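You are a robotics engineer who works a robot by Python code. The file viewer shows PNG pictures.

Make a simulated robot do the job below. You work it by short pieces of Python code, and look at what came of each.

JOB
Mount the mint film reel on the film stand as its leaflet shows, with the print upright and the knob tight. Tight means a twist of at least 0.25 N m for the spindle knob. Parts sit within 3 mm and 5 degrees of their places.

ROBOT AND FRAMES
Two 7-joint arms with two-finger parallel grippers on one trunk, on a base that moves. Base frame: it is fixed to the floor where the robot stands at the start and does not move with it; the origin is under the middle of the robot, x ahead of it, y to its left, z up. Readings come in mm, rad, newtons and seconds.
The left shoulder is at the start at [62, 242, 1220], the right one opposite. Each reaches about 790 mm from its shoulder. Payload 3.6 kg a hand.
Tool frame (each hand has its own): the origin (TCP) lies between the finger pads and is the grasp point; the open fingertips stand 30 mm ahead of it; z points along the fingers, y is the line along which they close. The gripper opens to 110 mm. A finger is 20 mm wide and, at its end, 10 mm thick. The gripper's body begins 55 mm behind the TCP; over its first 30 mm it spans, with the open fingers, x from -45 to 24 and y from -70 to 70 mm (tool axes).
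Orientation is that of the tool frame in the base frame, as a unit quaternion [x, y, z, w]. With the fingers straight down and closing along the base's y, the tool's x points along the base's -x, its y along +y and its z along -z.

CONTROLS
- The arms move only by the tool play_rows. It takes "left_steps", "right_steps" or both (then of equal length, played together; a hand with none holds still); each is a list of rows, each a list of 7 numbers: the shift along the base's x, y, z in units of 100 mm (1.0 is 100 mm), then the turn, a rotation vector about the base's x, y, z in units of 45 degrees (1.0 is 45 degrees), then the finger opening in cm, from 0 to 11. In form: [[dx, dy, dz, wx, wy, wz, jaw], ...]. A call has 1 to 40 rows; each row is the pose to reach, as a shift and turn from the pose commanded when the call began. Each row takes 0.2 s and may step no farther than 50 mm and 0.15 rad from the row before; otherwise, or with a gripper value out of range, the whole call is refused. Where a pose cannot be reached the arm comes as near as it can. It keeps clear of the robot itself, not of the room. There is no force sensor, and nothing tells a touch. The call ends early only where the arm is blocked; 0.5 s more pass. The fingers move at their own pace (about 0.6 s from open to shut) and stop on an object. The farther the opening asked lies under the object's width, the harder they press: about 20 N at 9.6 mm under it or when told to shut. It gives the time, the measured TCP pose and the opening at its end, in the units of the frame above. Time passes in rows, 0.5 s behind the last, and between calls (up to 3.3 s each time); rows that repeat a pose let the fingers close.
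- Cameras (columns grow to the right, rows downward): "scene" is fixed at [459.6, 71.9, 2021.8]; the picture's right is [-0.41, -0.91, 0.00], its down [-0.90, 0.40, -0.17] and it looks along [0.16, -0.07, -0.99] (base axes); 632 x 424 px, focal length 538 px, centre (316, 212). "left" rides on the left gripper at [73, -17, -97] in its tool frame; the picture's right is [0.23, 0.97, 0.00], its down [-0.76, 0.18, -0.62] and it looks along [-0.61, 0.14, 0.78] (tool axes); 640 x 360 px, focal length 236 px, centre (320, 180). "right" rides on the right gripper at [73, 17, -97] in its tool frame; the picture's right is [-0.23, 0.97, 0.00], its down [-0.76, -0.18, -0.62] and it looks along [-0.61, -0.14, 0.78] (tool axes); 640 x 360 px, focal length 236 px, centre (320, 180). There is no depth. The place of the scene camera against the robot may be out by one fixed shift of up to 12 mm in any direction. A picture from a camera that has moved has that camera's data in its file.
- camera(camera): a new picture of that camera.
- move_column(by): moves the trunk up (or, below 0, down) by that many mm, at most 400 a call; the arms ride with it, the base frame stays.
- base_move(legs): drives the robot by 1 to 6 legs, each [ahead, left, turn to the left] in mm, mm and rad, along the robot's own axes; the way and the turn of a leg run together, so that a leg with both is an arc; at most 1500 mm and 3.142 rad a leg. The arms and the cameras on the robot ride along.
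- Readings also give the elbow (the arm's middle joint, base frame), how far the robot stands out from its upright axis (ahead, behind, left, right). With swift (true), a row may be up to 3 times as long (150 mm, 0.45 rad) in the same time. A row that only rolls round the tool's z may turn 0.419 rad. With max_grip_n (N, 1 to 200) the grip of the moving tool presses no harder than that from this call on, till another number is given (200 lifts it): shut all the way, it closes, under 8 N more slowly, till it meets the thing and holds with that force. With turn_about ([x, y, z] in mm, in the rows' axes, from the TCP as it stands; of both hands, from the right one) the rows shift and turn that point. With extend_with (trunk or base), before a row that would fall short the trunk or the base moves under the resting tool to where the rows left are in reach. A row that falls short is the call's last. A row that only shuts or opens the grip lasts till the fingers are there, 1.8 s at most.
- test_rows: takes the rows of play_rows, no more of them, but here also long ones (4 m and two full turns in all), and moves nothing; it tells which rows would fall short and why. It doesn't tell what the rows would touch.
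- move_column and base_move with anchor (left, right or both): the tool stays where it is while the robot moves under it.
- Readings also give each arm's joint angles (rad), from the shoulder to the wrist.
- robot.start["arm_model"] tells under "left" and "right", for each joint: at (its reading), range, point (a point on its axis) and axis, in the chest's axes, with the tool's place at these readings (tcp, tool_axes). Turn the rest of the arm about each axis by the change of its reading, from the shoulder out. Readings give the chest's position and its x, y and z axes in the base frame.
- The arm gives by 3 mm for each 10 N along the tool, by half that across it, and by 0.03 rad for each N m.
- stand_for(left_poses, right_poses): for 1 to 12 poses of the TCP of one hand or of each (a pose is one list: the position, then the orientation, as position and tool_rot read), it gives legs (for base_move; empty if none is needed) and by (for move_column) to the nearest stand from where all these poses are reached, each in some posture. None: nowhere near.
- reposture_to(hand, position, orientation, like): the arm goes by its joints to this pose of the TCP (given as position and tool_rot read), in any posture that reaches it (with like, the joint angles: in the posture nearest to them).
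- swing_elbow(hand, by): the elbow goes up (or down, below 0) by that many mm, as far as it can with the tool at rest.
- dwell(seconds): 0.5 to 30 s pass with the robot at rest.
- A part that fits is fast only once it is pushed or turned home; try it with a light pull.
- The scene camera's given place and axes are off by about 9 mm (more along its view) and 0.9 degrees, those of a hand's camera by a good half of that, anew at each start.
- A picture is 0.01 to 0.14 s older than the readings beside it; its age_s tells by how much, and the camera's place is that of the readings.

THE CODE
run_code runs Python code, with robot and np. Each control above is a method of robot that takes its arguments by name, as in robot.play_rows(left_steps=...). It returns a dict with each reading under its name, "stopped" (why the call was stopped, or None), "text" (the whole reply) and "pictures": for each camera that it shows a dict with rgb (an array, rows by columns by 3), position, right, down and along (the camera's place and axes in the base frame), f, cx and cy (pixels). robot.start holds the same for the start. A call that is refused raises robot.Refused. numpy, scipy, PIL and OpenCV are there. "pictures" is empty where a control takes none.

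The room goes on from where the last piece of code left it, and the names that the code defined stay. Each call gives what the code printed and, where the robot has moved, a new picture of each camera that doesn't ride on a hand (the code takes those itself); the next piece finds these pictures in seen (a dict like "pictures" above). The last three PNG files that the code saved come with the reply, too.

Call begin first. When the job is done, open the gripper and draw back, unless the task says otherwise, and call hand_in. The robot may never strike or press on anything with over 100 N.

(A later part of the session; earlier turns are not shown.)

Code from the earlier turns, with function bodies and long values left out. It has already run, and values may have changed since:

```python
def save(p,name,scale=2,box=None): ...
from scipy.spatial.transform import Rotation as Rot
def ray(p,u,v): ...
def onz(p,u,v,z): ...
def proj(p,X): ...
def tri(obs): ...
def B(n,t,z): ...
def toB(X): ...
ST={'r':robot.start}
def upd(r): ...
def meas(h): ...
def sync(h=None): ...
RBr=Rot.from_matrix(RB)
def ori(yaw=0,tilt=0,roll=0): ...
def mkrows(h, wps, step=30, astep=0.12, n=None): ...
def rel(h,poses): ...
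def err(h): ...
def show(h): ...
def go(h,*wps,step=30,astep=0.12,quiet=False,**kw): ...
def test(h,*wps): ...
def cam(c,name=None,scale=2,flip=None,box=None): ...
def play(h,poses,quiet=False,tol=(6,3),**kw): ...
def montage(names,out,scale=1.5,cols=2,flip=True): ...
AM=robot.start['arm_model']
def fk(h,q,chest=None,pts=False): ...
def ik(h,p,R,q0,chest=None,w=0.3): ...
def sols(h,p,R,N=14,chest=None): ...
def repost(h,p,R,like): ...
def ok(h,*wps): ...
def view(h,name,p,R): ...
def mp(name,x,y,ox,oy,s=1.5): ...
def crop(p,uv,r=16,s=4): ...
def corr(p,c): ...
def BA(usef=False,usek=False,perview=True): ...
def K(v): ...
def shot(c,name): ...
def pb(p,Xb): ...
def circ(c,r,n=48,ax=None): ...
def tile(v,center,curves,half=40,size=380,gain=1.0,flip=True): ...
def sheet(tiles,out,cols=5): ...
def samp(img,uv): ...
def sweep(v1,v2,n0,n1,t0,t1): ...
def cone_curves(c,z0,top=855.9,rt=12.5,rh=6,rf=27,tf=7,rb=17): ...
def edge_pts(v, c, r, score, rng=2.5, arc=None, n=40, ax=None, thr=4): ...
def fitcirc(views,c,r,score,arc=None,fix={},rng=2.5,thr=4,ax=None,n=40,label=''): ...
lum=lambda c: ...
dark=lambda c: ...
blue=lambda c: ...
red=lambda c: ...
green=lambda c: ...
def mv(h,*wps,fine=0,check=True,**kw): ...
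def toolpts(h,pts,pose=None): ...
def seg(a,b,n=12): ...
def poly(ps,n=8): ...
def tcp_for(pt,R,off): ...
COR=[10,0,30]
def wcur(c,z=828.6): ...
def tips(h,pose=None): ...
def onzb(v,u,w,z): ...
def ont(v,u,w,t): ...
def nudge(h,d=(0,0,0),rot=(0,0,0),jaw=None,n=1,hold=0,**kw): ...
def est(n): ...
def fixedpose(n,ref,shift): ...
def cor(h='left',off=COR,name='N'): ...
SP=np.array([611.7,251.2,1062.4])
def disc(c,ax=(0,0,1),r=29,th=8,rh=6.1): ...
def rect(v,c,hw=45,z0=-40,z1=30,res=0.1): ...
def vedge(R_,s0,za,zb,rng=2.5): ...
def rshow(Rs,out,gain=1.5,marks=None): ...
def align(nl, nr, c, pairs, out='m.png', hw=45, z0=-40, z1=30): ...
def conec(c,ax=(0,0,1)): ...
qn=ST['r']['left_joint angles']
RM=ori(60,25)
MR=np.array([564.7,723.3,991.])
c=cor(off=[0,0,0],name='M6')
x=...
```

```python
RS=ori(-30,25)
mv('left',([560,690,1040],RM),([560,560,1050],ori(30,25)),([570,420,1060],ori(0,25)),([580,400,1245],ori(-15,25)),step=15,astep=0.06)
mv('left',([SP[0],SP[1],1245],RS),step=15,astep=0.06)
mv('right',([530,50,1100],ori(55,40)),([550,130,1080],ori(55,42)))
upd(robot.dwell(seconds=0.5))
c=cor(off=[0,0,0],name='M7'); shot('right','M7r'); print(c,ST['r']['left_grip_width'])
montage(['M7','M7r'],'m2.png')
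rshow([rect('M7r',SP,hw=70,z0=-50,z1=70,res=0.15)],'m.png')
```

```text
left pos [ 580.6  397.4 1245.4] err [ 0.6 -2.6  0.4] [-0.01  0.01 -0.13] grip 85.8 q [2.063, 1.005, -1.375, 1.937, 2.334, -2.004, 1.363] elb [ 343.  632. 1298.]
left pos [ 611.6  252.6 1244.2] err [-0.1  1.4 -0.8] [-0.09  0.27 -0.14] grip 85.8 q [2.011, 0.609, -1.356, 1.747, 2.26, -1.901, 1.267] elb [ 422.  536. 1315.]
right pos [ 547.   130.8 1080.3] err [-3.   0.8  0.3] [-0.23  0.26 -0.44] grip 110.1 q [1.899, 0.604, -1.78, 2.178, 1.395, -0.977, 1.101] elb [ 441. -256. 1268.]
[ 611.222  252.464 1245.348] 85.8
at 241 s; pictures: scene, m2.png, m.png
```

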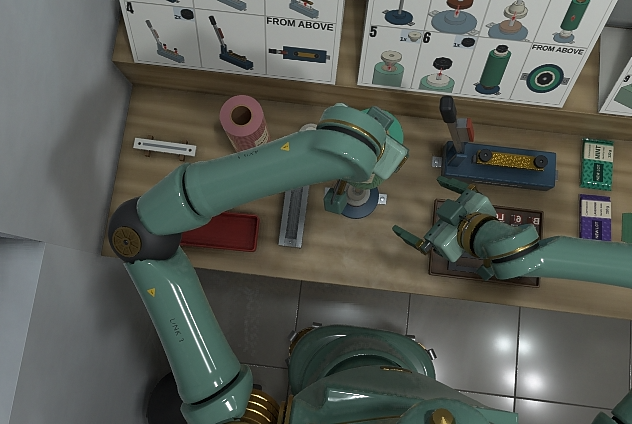

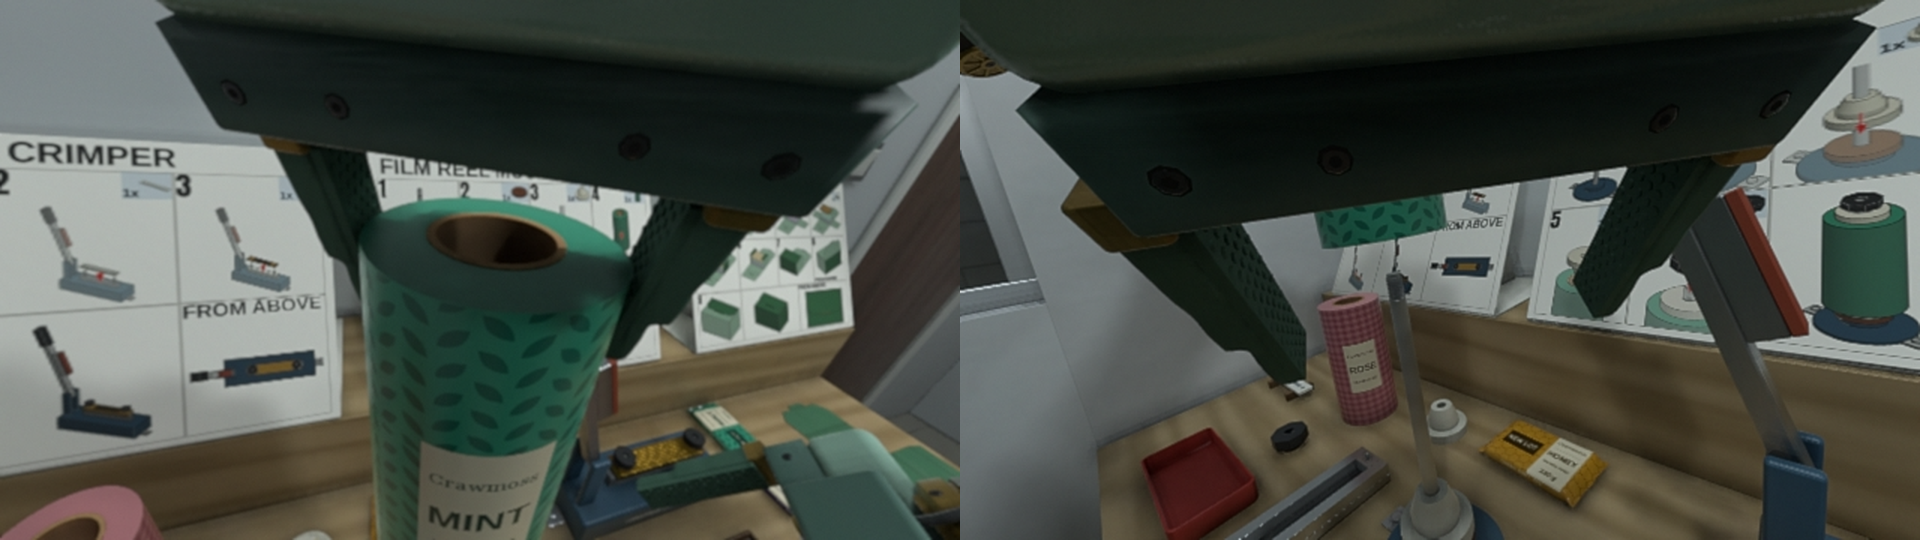

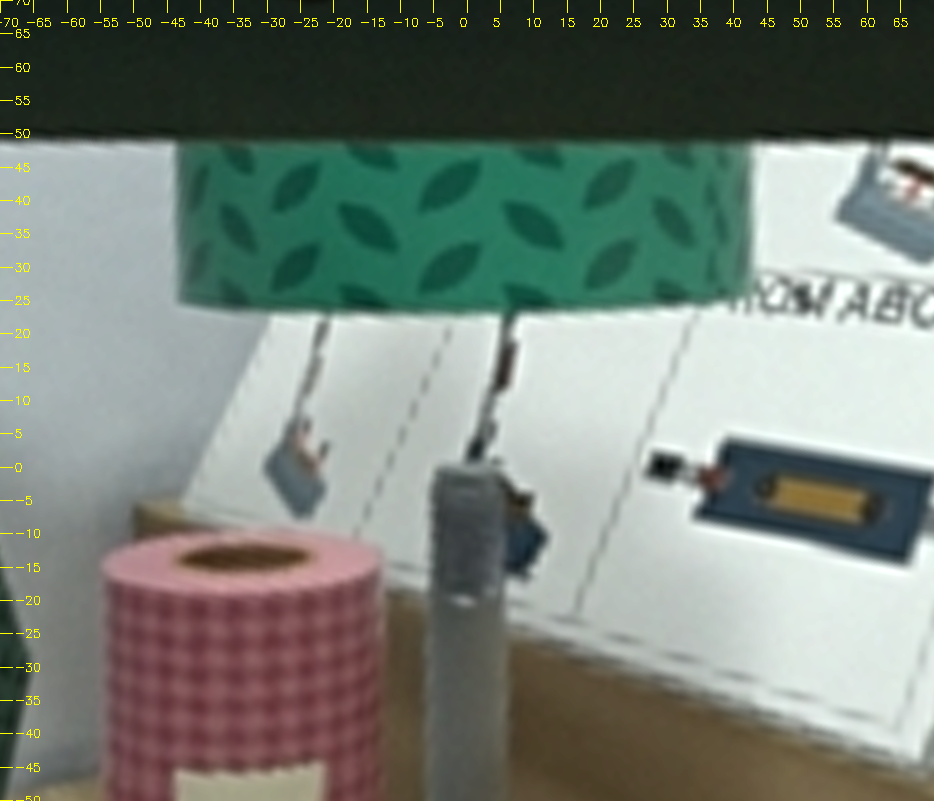

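```python
nudge('left',(0.3,-0.8,-45),n=5); c=cor(off=[0,0,0]); print(c)
mv('right',([525,90,1040],ori(55,40)),([525,100,935],ori(55,38)),step=40)
nudge('left',(SP[0]-c[0],SP[1]-c[1],1050-c[2]),n=12)
c=cor(off=[0,0,0],name='M8'); shot('right','M8r'); print(c,ST['r']['left_grip_width'])
x=fitcirc(['M8'],c+[0,0,11],19.7,dark,rng=6,fix={3:19.7}); print(x[:3]-c)
rshow([rect('M8r',[SP[0],SP[1],863],hw=70,z0=-50,z1=70,res=0.15),rect('M8',SP,hw=70,z0=-70,z1=50,res=0.15)],'m.png')
```

```text
[ 612.454  250.624 1199.441]
right pos [525.2 100.8 936. ] err [0.2 0.8 1. ] [-0.06 -0.18  0.32] grip 110.1 q [1.557, 0.656, -1.902, 2.169, 0.967, -0.93, 1.129] elb [ 430. -269. 1173.]
[ 610.244  252.511 1050.69 ] 85.8
 [ 610.4  253.9 1062.6   19.7] n 29 med 0.21
[ 0.165  1.374 11.911]
at 246 s; pictures: scene, m.png
```

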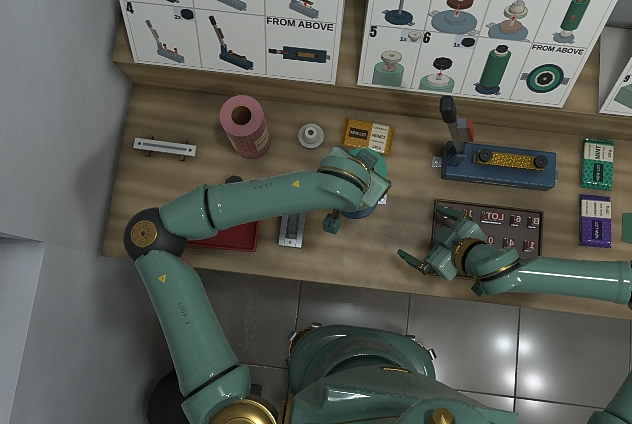

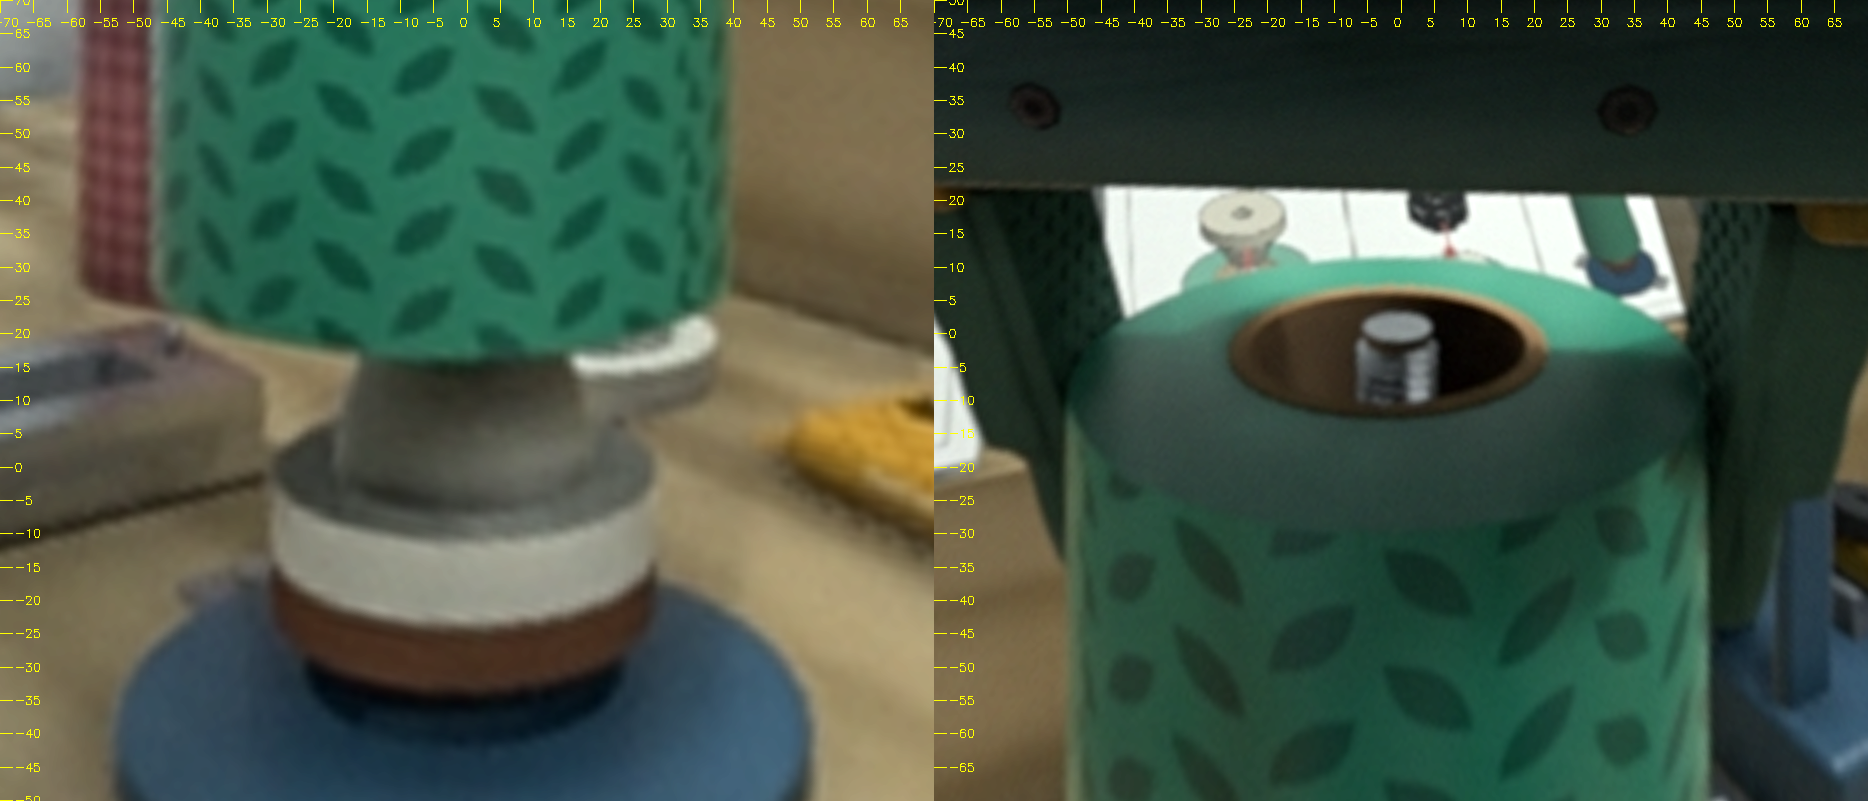

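```python
nudge('left',(1.8,-2.2,-10),n=3)
nudge('left',(0,0,-15),n=5); c=cor(off=[0,0,0],name='M9'); shot('right','M9r'); print(c)
x=fitcirc(['M9'],c+[0,0,10],19.7,dark,rng=6,fix={3:19.7},arc='near'); print(x[:3]-c)
rshow([rect('M9r',[SP[0],SP[1],863],hw=70,z0=-50,z1=70,res=0.15),rect('M9',SP,hw=70,z0=-70,z1=50,res=0.15)],'m.png')
```

```text
[ 611.737  249.853 1024.828]
 [ 609.   253.4 1037.2   19.7] n 12 med 0.33
[-2.69   3.505 12.411]
at 249 s; pictures: scene, m.png
```

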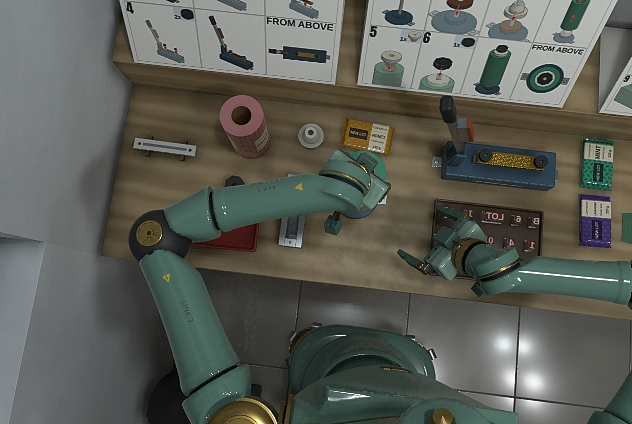

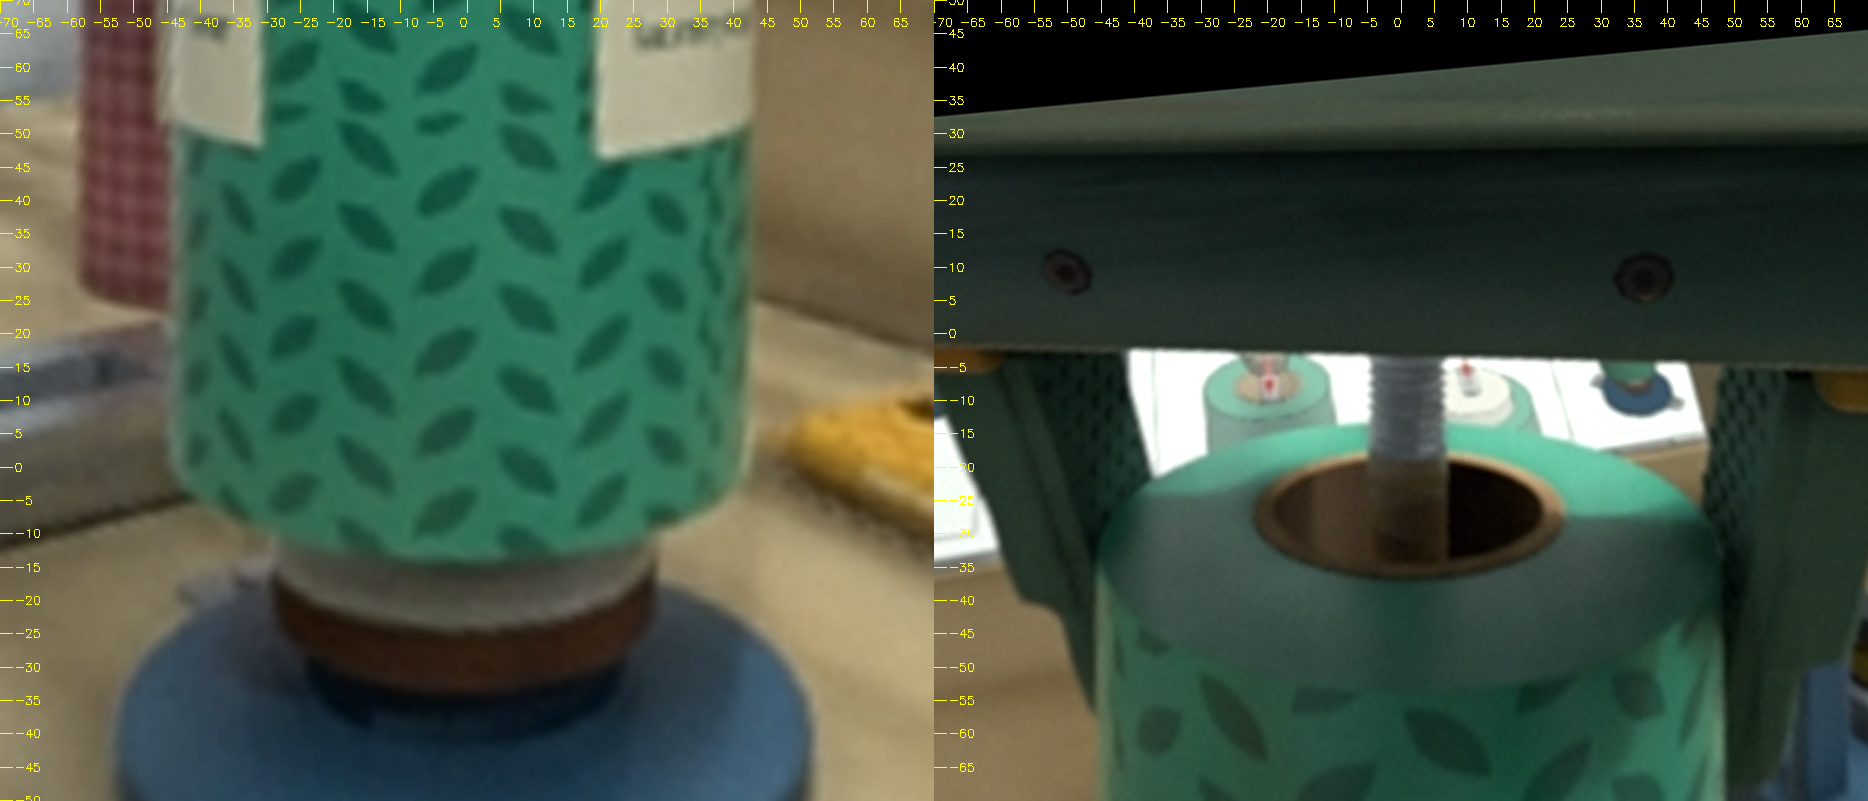

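```python
nudge('left',(0,0,-3),n=2); shot('right','M10r')
nudge('left',jaw=11,hold=2)
nudge('left',(-10,6,30),n=3); nudge('left',(-15,8,45),n=3)
shot('left','M11'); shot('right','M11r')
x=fitcirc(['M11'],[SP[0],SP[1],1033],19.7,dark,rng=5,fix={0:SP[0],3:19.7}); 
rshow([rect('M11r',[SP[0],SP[1],863],hw=70,z0=-50,z1=70,res=0.15),rect('M11',SP,hw=70,z0=-70,z1=50,res=0.15)],'m.png')
```

```text
[ 611.7  250.7 1033.5   19.7] n 36 med 0.21
at 253 s; pictures: scene, m.png
```

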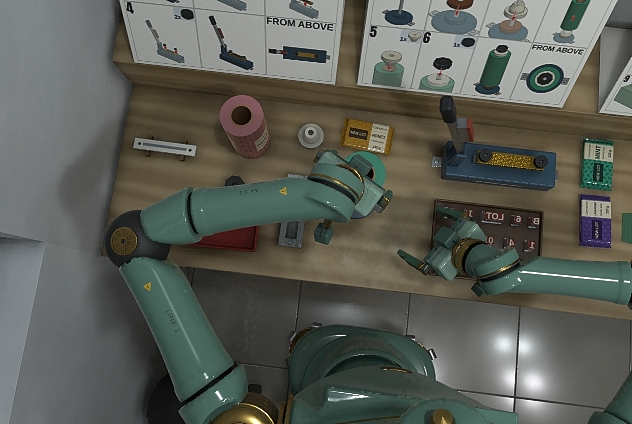

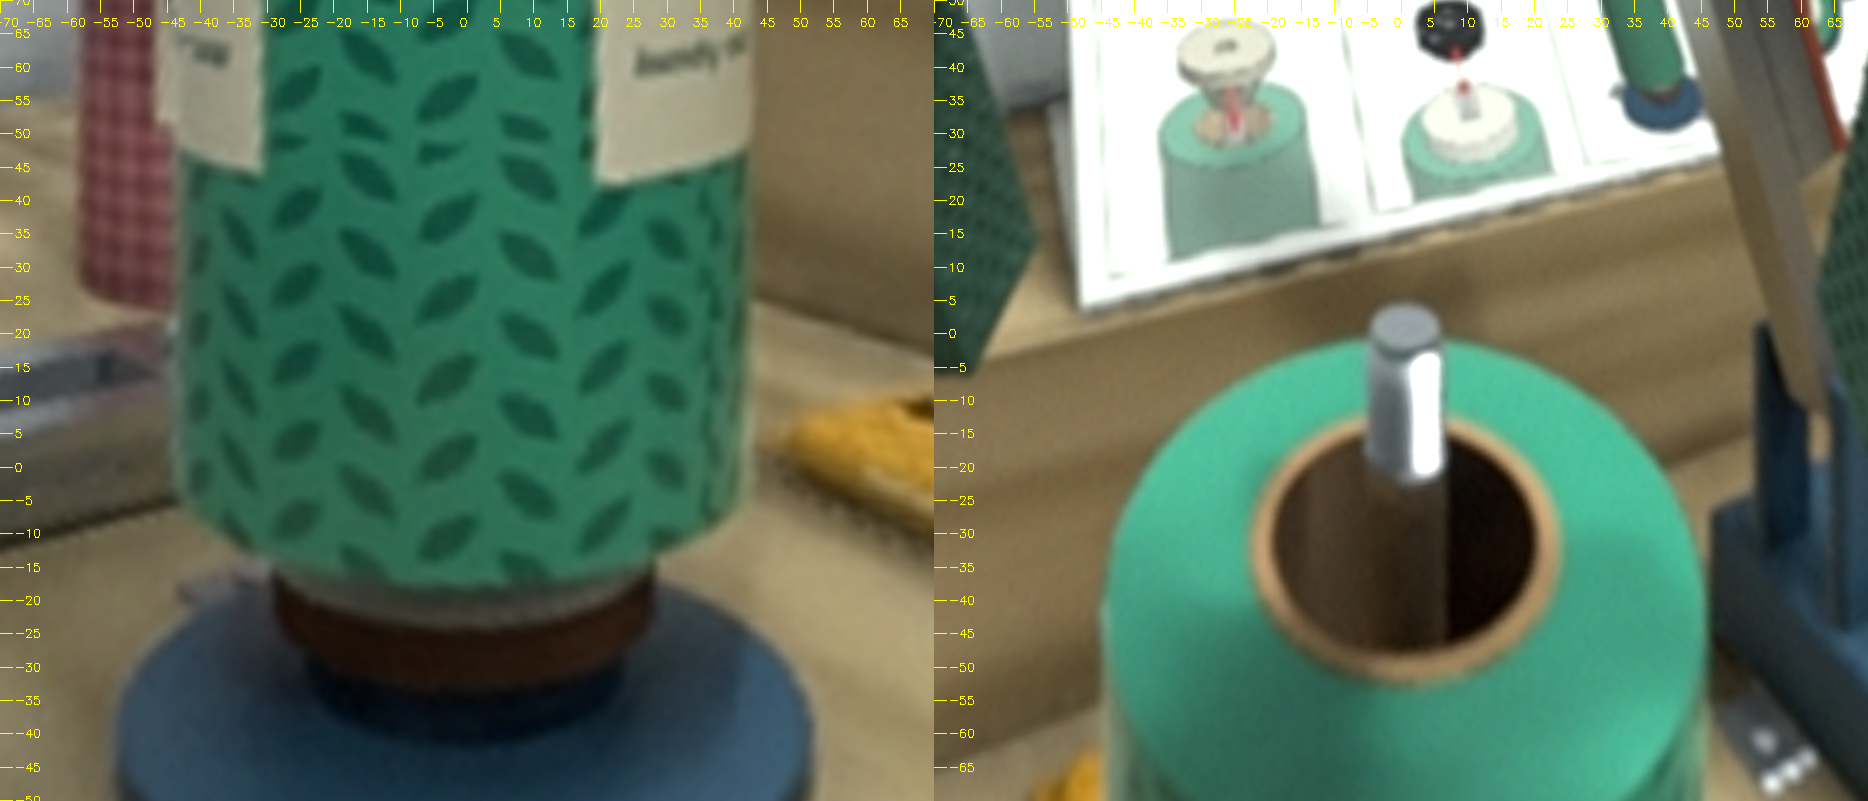

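```python
mv('left',([600,370,1110],ori(-10,25),7.6))
mv('right',([520,40,1040],ori(55,38)),([510,-20,1130],ori(60,30)),step=40)
THL,THR=25,32
RPL=ori(-8,THL)
def handover(az,el,phi,sg):
    # rotation G (bench axes) taking the pick frame (cone axis +z) to the pass frame
    a=np.array([np.cos(np.radians(el))*np.cos(np.radians(az)),np.cos(np.radians(el))*np.sin(np.radians(az)),np.sin(np.radians(el))])
    e1=np.array([1.,0,0])-a*a[0]; e1/=np.linalg.norm(e1); e1=Rot.from_rotvec(a*np.radians(phi)).apply(e1); e2=np.cross(a,e1)
    GL=Rot.from_matrix(np.array([e1,e2,a]).T)
    RL=RBr*GL*RBr.inv()*ori(0,THL)
    f1=sg*e2; GR=Rot.from_matrix(np.array([f1,np.cross(-a,f1),-a]).T)
    RR=RBr*GR*RBr.inv()*ori(0,THR)
    return a,RL,RR
def pathik(h,p0,R0_,p1,R1,q,n=6):
    rv=(R1*R0_.inv()).as_rotvec(); rg=np.array(AM[h]['range']); m=9; em=0
    for i in range(1,n+1):
        q,e=ik(h,np.array(p0)+(np.array(p1)-p0)*i/n,Rot.from_rotvec(rv*i/n)*R0_,q,w=1.0); m=min(m,np.minimum(q-rg[:,0],rg[:,1]-q).min()); em=max(em,e)
    return q,m,em
import time; t0=time.time()
HP=np.array([520,130,1130.])
out=[]
for az in [90]:
  for el in [0]:
    for phi in range(0,360,45):
        a,RL,RR=handover(az,el,phi,1)
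        ql,ml,el_=pathik('left',toB(meas('left')[0]),meas('left')[1],tcp_for(HP,RL,COR),RL,np.array(ST['r']['left_joint angles']),4)
        s=f'{az} {el} {phi} L {ql.round(2)} m {ml:.2f} e {el_:.0f} rot {np.degrees((RL*RPL.inv()).magnitude()):.0f}'
        for sg in [1,-1]:
            a,RL,RR=handover(az,el,phi,sg)
            qr,mr,er=pathik('right',toB(meas('right')[0]),meas('right')[1],tcp_for(HP,RR,COR),RR,np.array(ST['r']['right_joint angles']),4)
            s+=f'\n     R{sg} {qr.round(2)} m {mr:.2f} e {er:.0f} rot {np.degrees((RR*ori(55,THR).inv()).magnitude()):.0f}'
        print(s)
print(time.time()-t0)
```

```text
left pos [ 600.6  371.6 1113.4] err [0.6 1.6 3.4] [-0.23  0.4   0.13] grip 75.9 q [1.777, 0.984, -1.443, 2.065, 1.911, -1.749, 1.452] elb [ 364.  625. 1238.]
right pos [ 509.6  -21.  1128.6] err [-0.4 -1.  -1.4] [0.3  0.08 0.04] grip 110.1 q [2.189, 1.065, -1.852, 2.295, 2.098, -1.192, 0.499] elb [ 328. -362. 1296.]
90 0 0 L [ 0.71  0.75 -0.83  2.36  0.94 -0.49  1.91] m 0.16 e 0 rot 90
     R1 [ 2.21  0.79 -2.13  2.09  2.85 -0.5   2.18] m 0.01 e 0 rot 155
     R-1 [ 0.44  0.43 -0.53  1.88  2.85 -1.   -1.33] m 0.01 e 0 rot 95
90 0 45 L [ 1.19  0.85 -1.11  2.31  1.36 -0.67  2.66] m 0.20 e 0 rot 101
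     R1 [ 1.29  0.67 -1.06  1.76  2.71 -1.43 -2.92] m 0.08 e 0 rot 173
     R-1 [ 0.37  0.61 -0.62  2.22  2.38 -0.27 -0.59] m 0.19 e 0 rot 90
90 0 90 L [ 1.67  0.84 -1.56  2.08  2.32 -0.63  2.63] m 0.38 e 0 rot 125
     R1 [ 0.88  0.34 -0.54  1.56  2.85 -1.89 -2.06] m 0.01 e 0 rot 142
     R-1 [ 1.86  0.9  -2.13  2.45  2.16  0.76  0.41] m 0.06 e 0 rot 102
90 0 135 L [ 1.52  0.75 -1.45  1.84  2.85 -1.01  2.99] m 0.01 e 4 rot 154
     R1 [ 0.62  0.23 -0.38  1.61  2.85 -1.7  -1.53] m 0.01 e 0 rot 114
     R-1 [ 2.41  0.73 -2.44  2.39  2.47  0.33  1.47] m 0.13 e 0 rot 126
90 0 180 L [ 1.53  0.69 -1.62  1.67 -0.38  1.19 -0.49] m 0.14 e 0 rot 174
     R1 [ 0.44  0.43 -0.53  1.88  2.85 -1.   -1.33] m 0.01 e 0 rot 95
     R-1 [ 2.21  0.79 -2.13  2.09  2.85 -0.5   2.18] m 0.01 e 0 rot 155
90 0 225 L [ 1.38  0.7  -1.61  1.71 -0.05  1.15 -0.06] m 0.20 e 0 rot 143
     R1 [ 0.37  0.61 -0.62  2.22  2.38 -0.27 -0.59] m 0.19 e 0 rot 90
     R-1 [ 1.29  0.67 -1.06  1.76  2.71 -1.43 -2.92] m 0.08 e 0 rot 173
90 0 270 L [ 1.21  0.78 -1.54  1.92  0.35  0.84  0.41] m 0.20 e 0 rot 115
     R1 [ 1.86  0.9  -2.13  2.45  2.16  0.76  0.41] m 0.06 e 0 rot 102
     R-1 [ 0.88  0.34 -0.54  1.56  2.85 -1.89 -2.06] m 0.01 e 0 rot 142
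90 0 315 L [ 0.92  0.84 -1.22  2.18  0.86  0.27  0.87] m 0.21 e 0 rot 96
     R1 [ 2.41  0.73 -2.44  2.39  2.47  0.33  1.47] m 0.13 e 0 rot 126
     R-1 [ 0.62  0.23 -0.38  1.61  2.85 -1.7  -1.53] m 0.01 e 0 rot 114
12.922488927841187
at 256 s; pictures: scene
```

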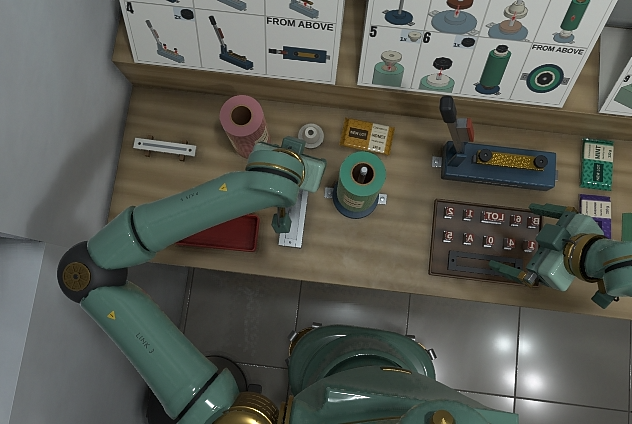

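```python
def okq(h,*wps):
    sync(h); ps=mkrows(h,wps,step=90,astep=0.3)
    if len(ps)>40: return 'long'
    t=robot.test_rows(**{h+'_steps':rel(h,ps)})['text']
    return 'OK' if 'every row is in reach' in t else t[:150]
RF=ori(55,THR)
for el in [-20,0,20]:
  for phi,sg in [(0,-1),(22,-1),(45,-1),(68,-1),(315,-1),(270,1),(225,1)]:
    a,RL,RR=handover(90,el,phi,sg); HP=np.array([530,130,1130.])
    l_=okq('left',(tcp_for(HP,RL,COR),RL),(tcp_for(HP+a*70,RL,COR),RL),([600,370,1110],ori(-10,25)))
    r_=okq('right',(tcp_for(HP-a*70,RR,COR),RR),(tcp_for(HP,RR,COR),RR),([550,130,1130],RF),(tcp_for([SP[0],SP[1],1100],RF,COR),RF))
    print(el,phi,sg,'L',l_,'| R',r_)
```

```text
-20 0 -1 L OK | R OK
-20 22 -1 L OK | R OK
-20 45 -1 L OK | R OK
-20 68 -1 L OK | R OK
-20 315 -1 L OK | R OK
-20 270 1 L OK | R OK
-20 225 1 L OK | R OK
0 0 -1 L OK | R OK
0 22 -1 L OK | R OK
0 45 -1 L OK | R OK
0 68 -1 L OK | R OK
0 315 -1 L OK | R right hand would fall short: row 7 (row 7: joint 5 at its end (1 is at the shoulder); short by 2.0 mm and 0.07 rad; another posture of the arm reaches
0 270 1 L OK | R OK
0 225 1 L OK | R OK
20 0 -1 L OK | R right hand would fall short: row 8 (row 8: the arm would meet the robot's body; short by 70.0 mm and 0.017 rad; another posture of the arm reaches the
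20 22 -1 L OK | R OK
20 45 -1 L OK | R OK
20 68 -1 L OK | R OK
20 315 -1 L OK | R right hand would fall short: row 8, 9, 10 (row 8: joint 5 at its end (1 is at the shoulder); short by 8.0 mm and 0.262 rad; another posture of the arm
20 270 1 L OK | R OK
20 225 1 L OK | R OK
at 256 s; pictures: scene
```

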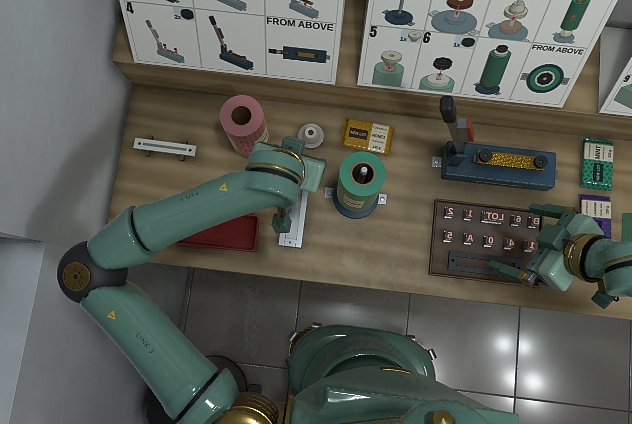

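```python
CF=np.array([735.3,368.4]); RPL=ori(-6,THL)
mv('left',(tcp_for([*CF,1060],RPL,COR),RPL,7.6),(tcp_for([*CF,885],RPL,COR),RPL),step=20)
c=cor(name='D1'); shot('scene','D1s'); print(c)
x=fitcirc(['D1'],[*CF,856.5],6.2,dark,thr=2,rng=4,fix={2:856.5,3:6.2})
sheet([tile('D1',[*CF,845],conec([*CF,822]),half=60,size=700,gain=1.2),tile('D1s',[680,370,950],[],half=160,size=700)],'m.png')
```

```text
left pos [730.1 368.9 912.6] err [-1.6  0.2 -3.8] [ 0.15 -0.07 -0.17] grip 75.9 q [1.349, 0.651, -1.457, 1.396, 1.386, -1.283, 1.084] elb [ 421.  549. 1129.]
[734.12  368.288 880.959]
 [734.9 368.4 856.5   6.2] n 40 med 0.19
at 259 s; pictures: scene, m.png
```

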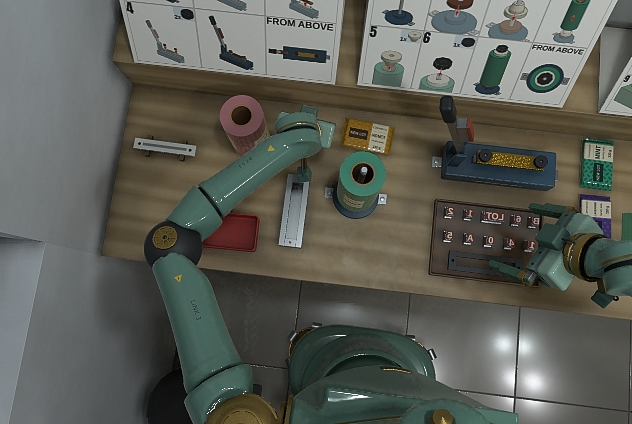

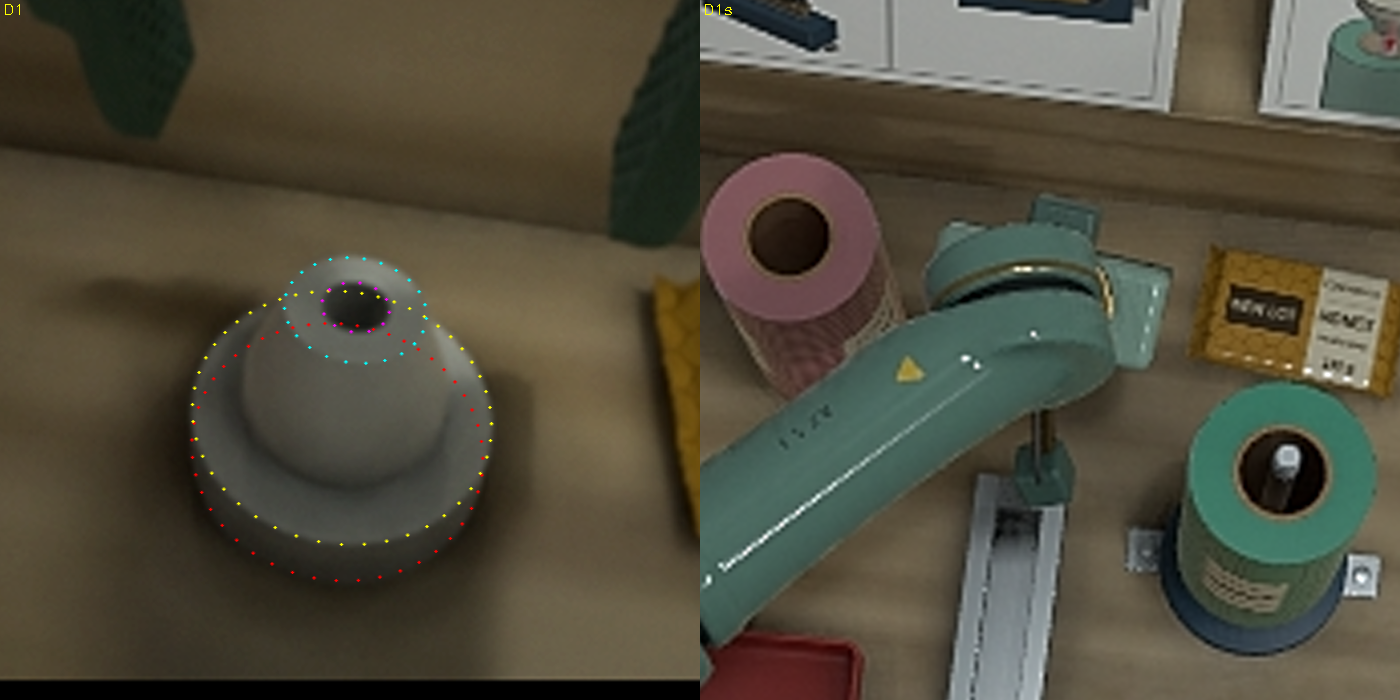

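```python
tg=np.array([CF[0]-1.0,CF[1]])
nudge('left',np.array([*tg,836])-c,n=6); c=cor(name='D2'); print(c)
x=fitcirc(['D2'],[*CF,856.5],6.2,dark,thr=2,rng=4,fix={0:735.2,3:6.2})
if abs(x[1]-CF[1])<3 and abs(x[2]-856.5)<4:
    nudge('left',np.array([*tg,821.3])-c,n=4); c=cor(name='D3'); print(c)
    nudge('left',jaw=0,hold=2,max_grip_n=18); print(ST['r']['left_grip_width']); shot('left','D4')
    nudge('left',(0,0,30),n=5); shot('left','D5'); print(ST['r']['left_grip_width'])
    sheet([tile(n,toolpts('left',[[4,0,22]],est(n))[0],[],half=55,size=630,gain=1.5) for n in ['D3','D4','D5']],'m.png')
a,RL,RR=handover(90,-10,45,-1); HP=np.array([520,130,1170.])
for h,R_ in [('left',RL),('right',RR)]:
    q,m,e=pathik(h,toB(meas(h)[0]),meas(h)[1],tcp_for(HP,R_,COR),R_,np.array(ST['r'][h+'_joint angles']),6); print(h,q,m,e); print(fk(h,q,None,True)[3:].round(),'cam',tcp_for(HP,R_,COR)+toB(R_.apply([73,0,-97])))
```

```text
[734.343 368.457 837.673]
 [735.2 368.5 857.    6.2] n 40 med 0.2
[735.997 368.527 819.981]
57.0
57.0
left [ 1.057  0.826 -0.946  2.317  1.389 -0.588  2.608] 0.19581661069731915 0.014690080758582606
[[ 364.  596. 1096.]
 [ 414.  517. 1123.]
 [ 461.  341. 1193.]
 [ 477.  289. 1186.]
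 [ 517.  161. 1167.]] cam [ 441.674  230.733 1231.772]
right [ 1.305  0.993 -1.493  2.341  1.74   0.353  0.109] 0.15950429841383507 0.012739548779661942
[[ 353. -346. 1146.]
 [ 400. -263. 1134.]
 [ 444.  -72. 1128.]
 [ 464.  -23. 1140.]
 [ 515.   99. 1170.]] cam [ 434.633   41.988 1098.835]
at 265 s; pictures: scene, m.png
```

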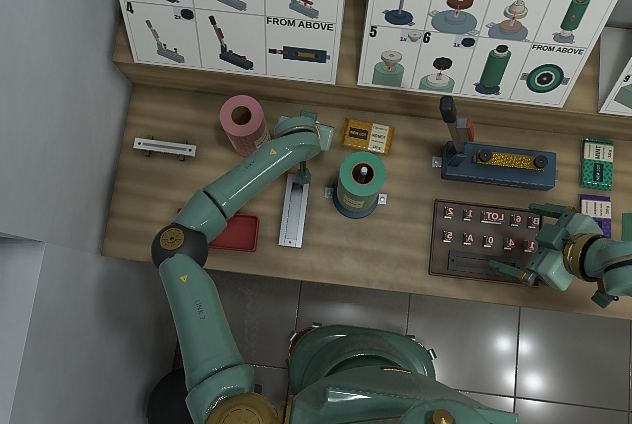

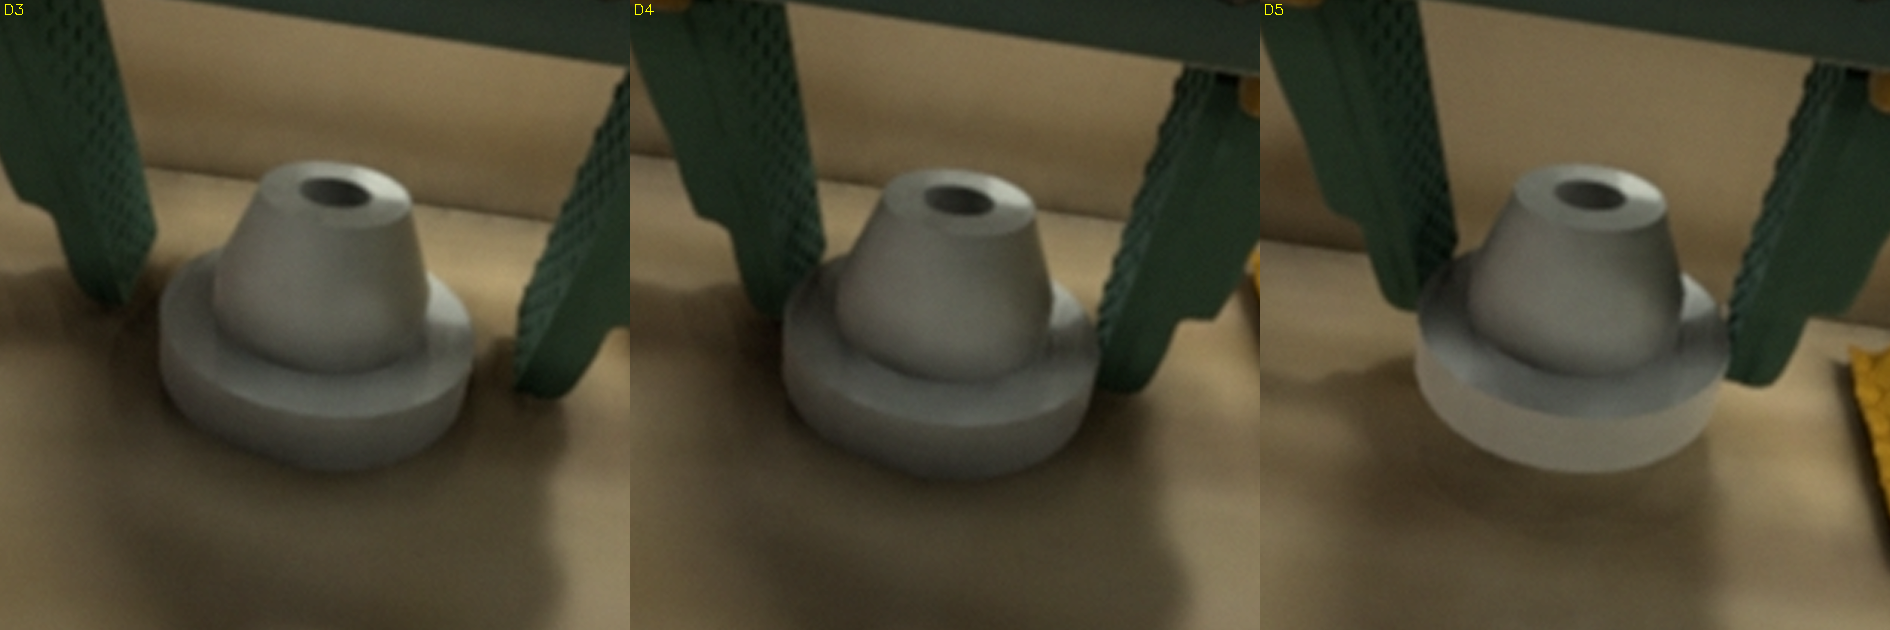

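```python
mv('right',(tcp_for(HP-a*90,RR,COR),RR,7.8),step=25,astep=0.1)
mv('left',(tcp_for([720,368,1170],RPL,COR),RPL),(tcp_for(HP,RL,COR),RL),step=20,astep=0.07)
upd(robot.dwell(seconds=0.5))
cl=cor(name='H1'); cr=cor('right',name='H1r'); print(cl,cr,ST['r']['left_grip_width'])
def conec(c,ax=(0,0,1)):
    ax=np.array(ax,float)/np.linalg.norm(ax); c=np.array(c,float)
    return [circ(c,29,48,ax),circ(c+11*ax,29,48,ax),circ(c+35*ax,13,24,ax),circ(c+35*ax,6.3,12,ax),circ(c,6.3,12,ax)]
sheet([tile(n,cl+a*10,conec(cl+a*1,a),half=55,size=800,gain=1.2) for n in ['H1','H1r']],'m.png')
```

```text
right pos [ 513.9    9.  1185.3] err [-0.9 -1.2 -0.5] [-0.45  0.15 -0.31] grip 78.1 q [0.548, 1.127, -0.56, 2.347, 2.88, -0.246, -0.698] elb [ 255. -378. 1094.]
left pos [ 518.7  159.6 1166.5] err [ 1.2 -1.8 -0.6] [ 0.25  0.38 -0.14] grip 57.0 q [1.307, 0.908, -1.23, 2.314, 1.258, -0.386, 2.723] elb [ 371.  613. 1148.]
[ 521.487  128.983 1169.371] [ 519.328   40.401 1184.83 ] 57.0
at 279 s; pictures: scene, m.png
```

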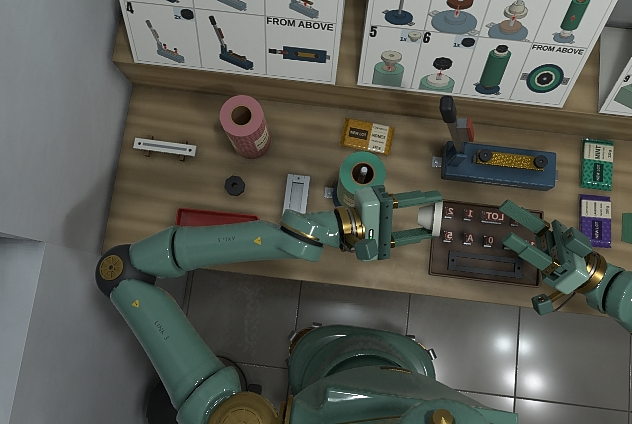

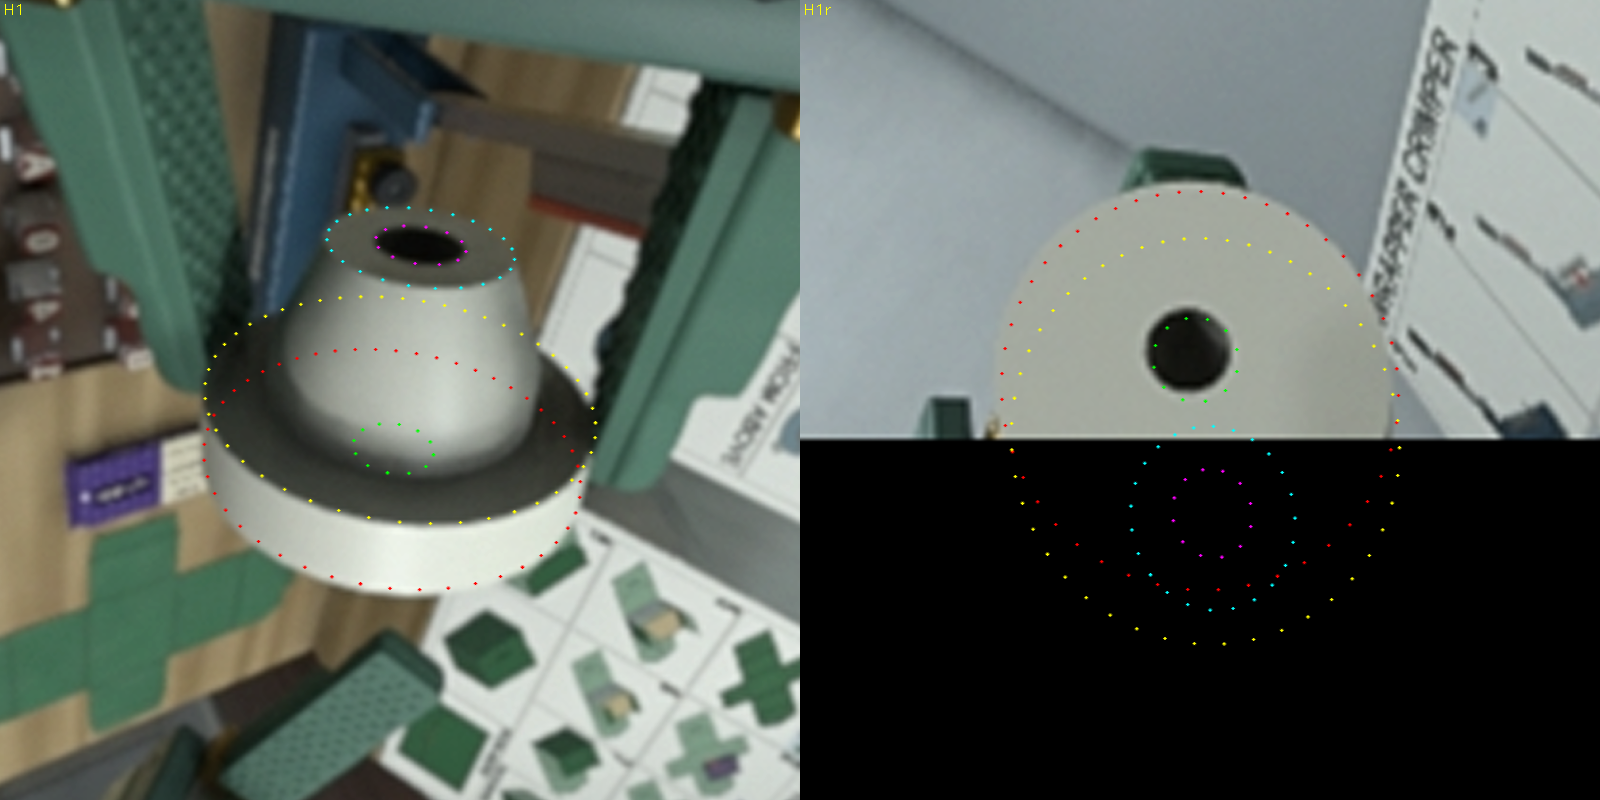

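```python
FC=cl+a*0.5
print(okq('right',(tcp_for(FC+a*11,RR,COR),RR),([550,130,1130],RF)))
mv('right',(tcp_for(FC-a*15,RR,COR),RR,7.8),step=12)
upd(robot.dwell(seconds=0.5))
cl=cor(name='H2'); cr=cor('right',name='H2r'); print(cl,cr,ST['r']['left_grip_width'])
x=fitcirc(['H2r','H1r'],FC,6.3,dark,ax=a,rng=4,fix={3:6.3})
y=fitcirc(['H2r'],FC,6.3,dark,ax=a,rng=4,fix={1:x[1],3:6.3})
sheet([tile(n,FC,conec(x[:3],a)+[tips('right',est('H2r'))],half=60,size=800,gain=1.2) for n in ['H2','H2r']],'m.png')
```

```text
OK
right pos [ 514.6   84.7 1172.4] err [-1.6  1.2  0.3] [ 0.12  0.07 -0.19] grip 78.1 q [0.853, 0.949, -0.97, 2.347, 2.545, 0.044, -0.621] elb [ 315. -343. 1079.]
[ 521.483  128.984 1169.365] [ 520.756  116.948 1171.655] 57.0
 [ 524.1  133.3 1171.1    6.3] n 80 med 0.4
 [ 524.5  133.3 1170.8    6.3] n 40 med 0.19
at 281 s; pictures: scene, m.png
```

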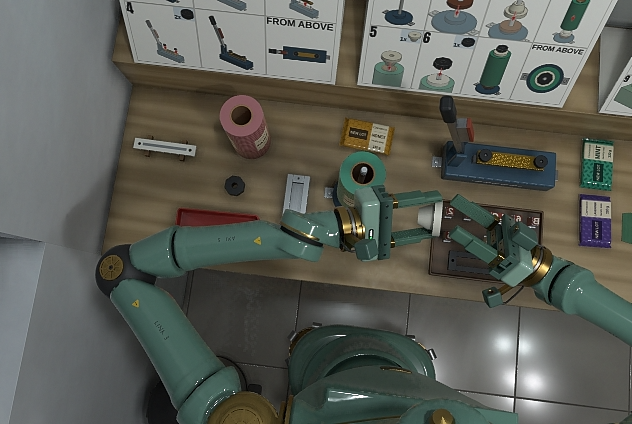

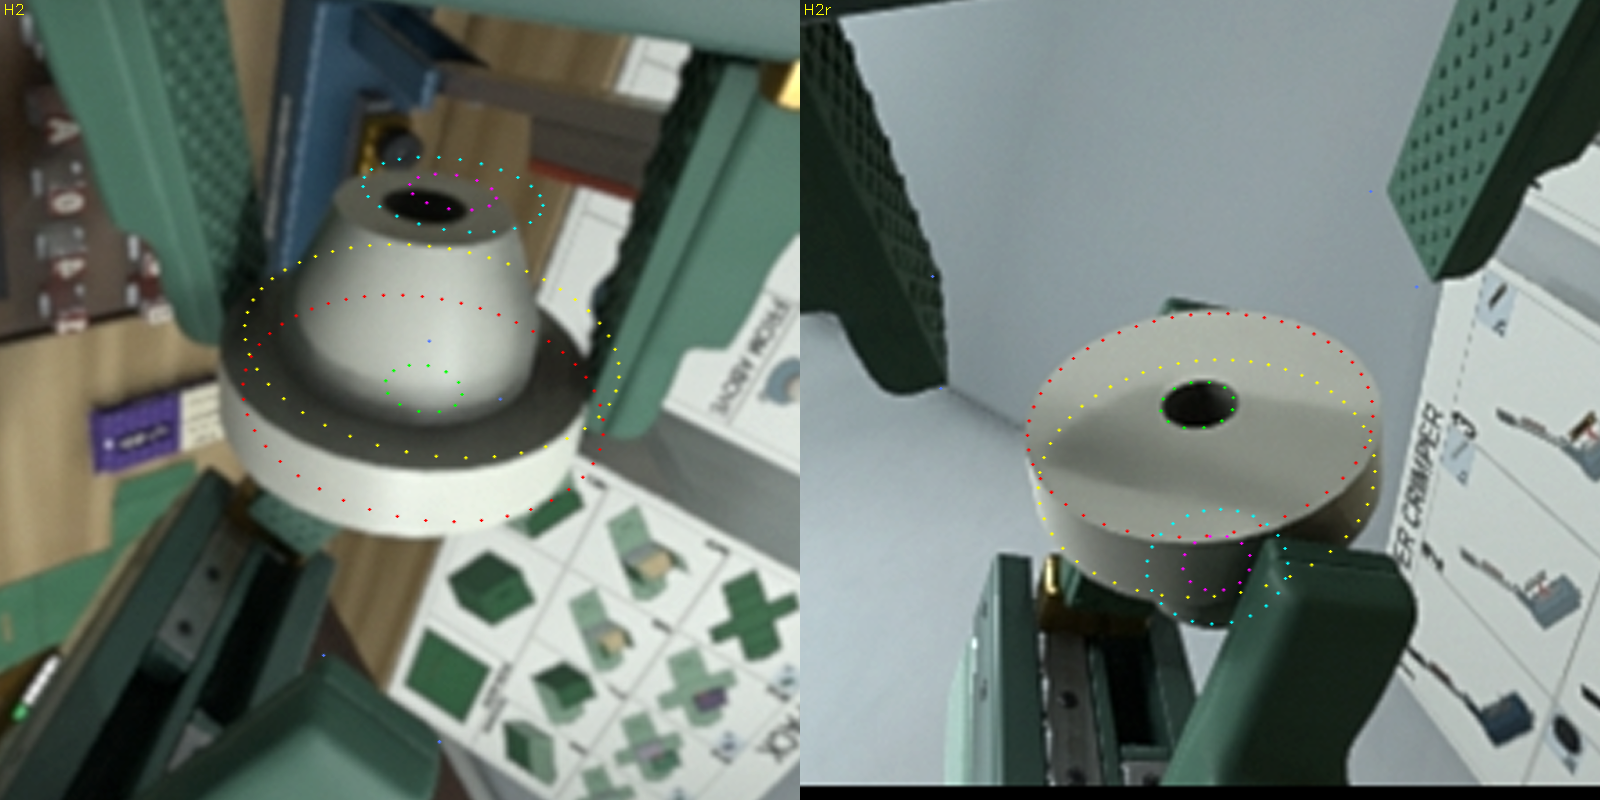

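```python
uv=pb(K('H2r'),y[:3]); o,dv=ray(K('H2r'),*uv); o=toB(o); dv=toB(dv)
n_=fitcirc(['H2'],FC+a*35,6.3,dark,ax=a,rng=4,fix={3:6.4}); print('narrow end hole',n_[:3]-a*35)
P1=o+dv*((FC-o)@a)/(dv@a); print(FC,P1)
z_=fitcirc(['H2r'],P1,29,lambda c:c[...,0]-c[...,2],ax=a,rng=4,arc='far',thr=2,fix={3:29}); 
tgt=(FC+P1)/2
nudge('right',tgt+a*0-cr,n=3); cr=cor('right',name='H3r'); shot('left','H3'); print(cr,(cr-tgt)@a)
nudge('right',tgt+a*11-cr,n=3); cr=cor('right',name='H4r'); shot('left','H4'); print(cr,(cr-tgt)@a)
sheet([tile(n,FC,[],half=60,size=800,gain=1.2) for n in ['H4','H4r']],'m.png')
```

```text
[ 525.9  160.  1157.9    6.4] n 40 med 0.19
narrow end hole [ 525.918  125.564 1163.931]
[ 521.487  129.476 1169.285] [ 520.653  129.378 1168.728]
 [ 522.2  130.5 1169.8   29. ] n 19 med 0.16
[ 522.073  127.934 1169.865] -1.6190130271158751
[ 521.434  141.476 1167.037] 12.208651719123493
at 283 s; pictures: scene, m.png
```

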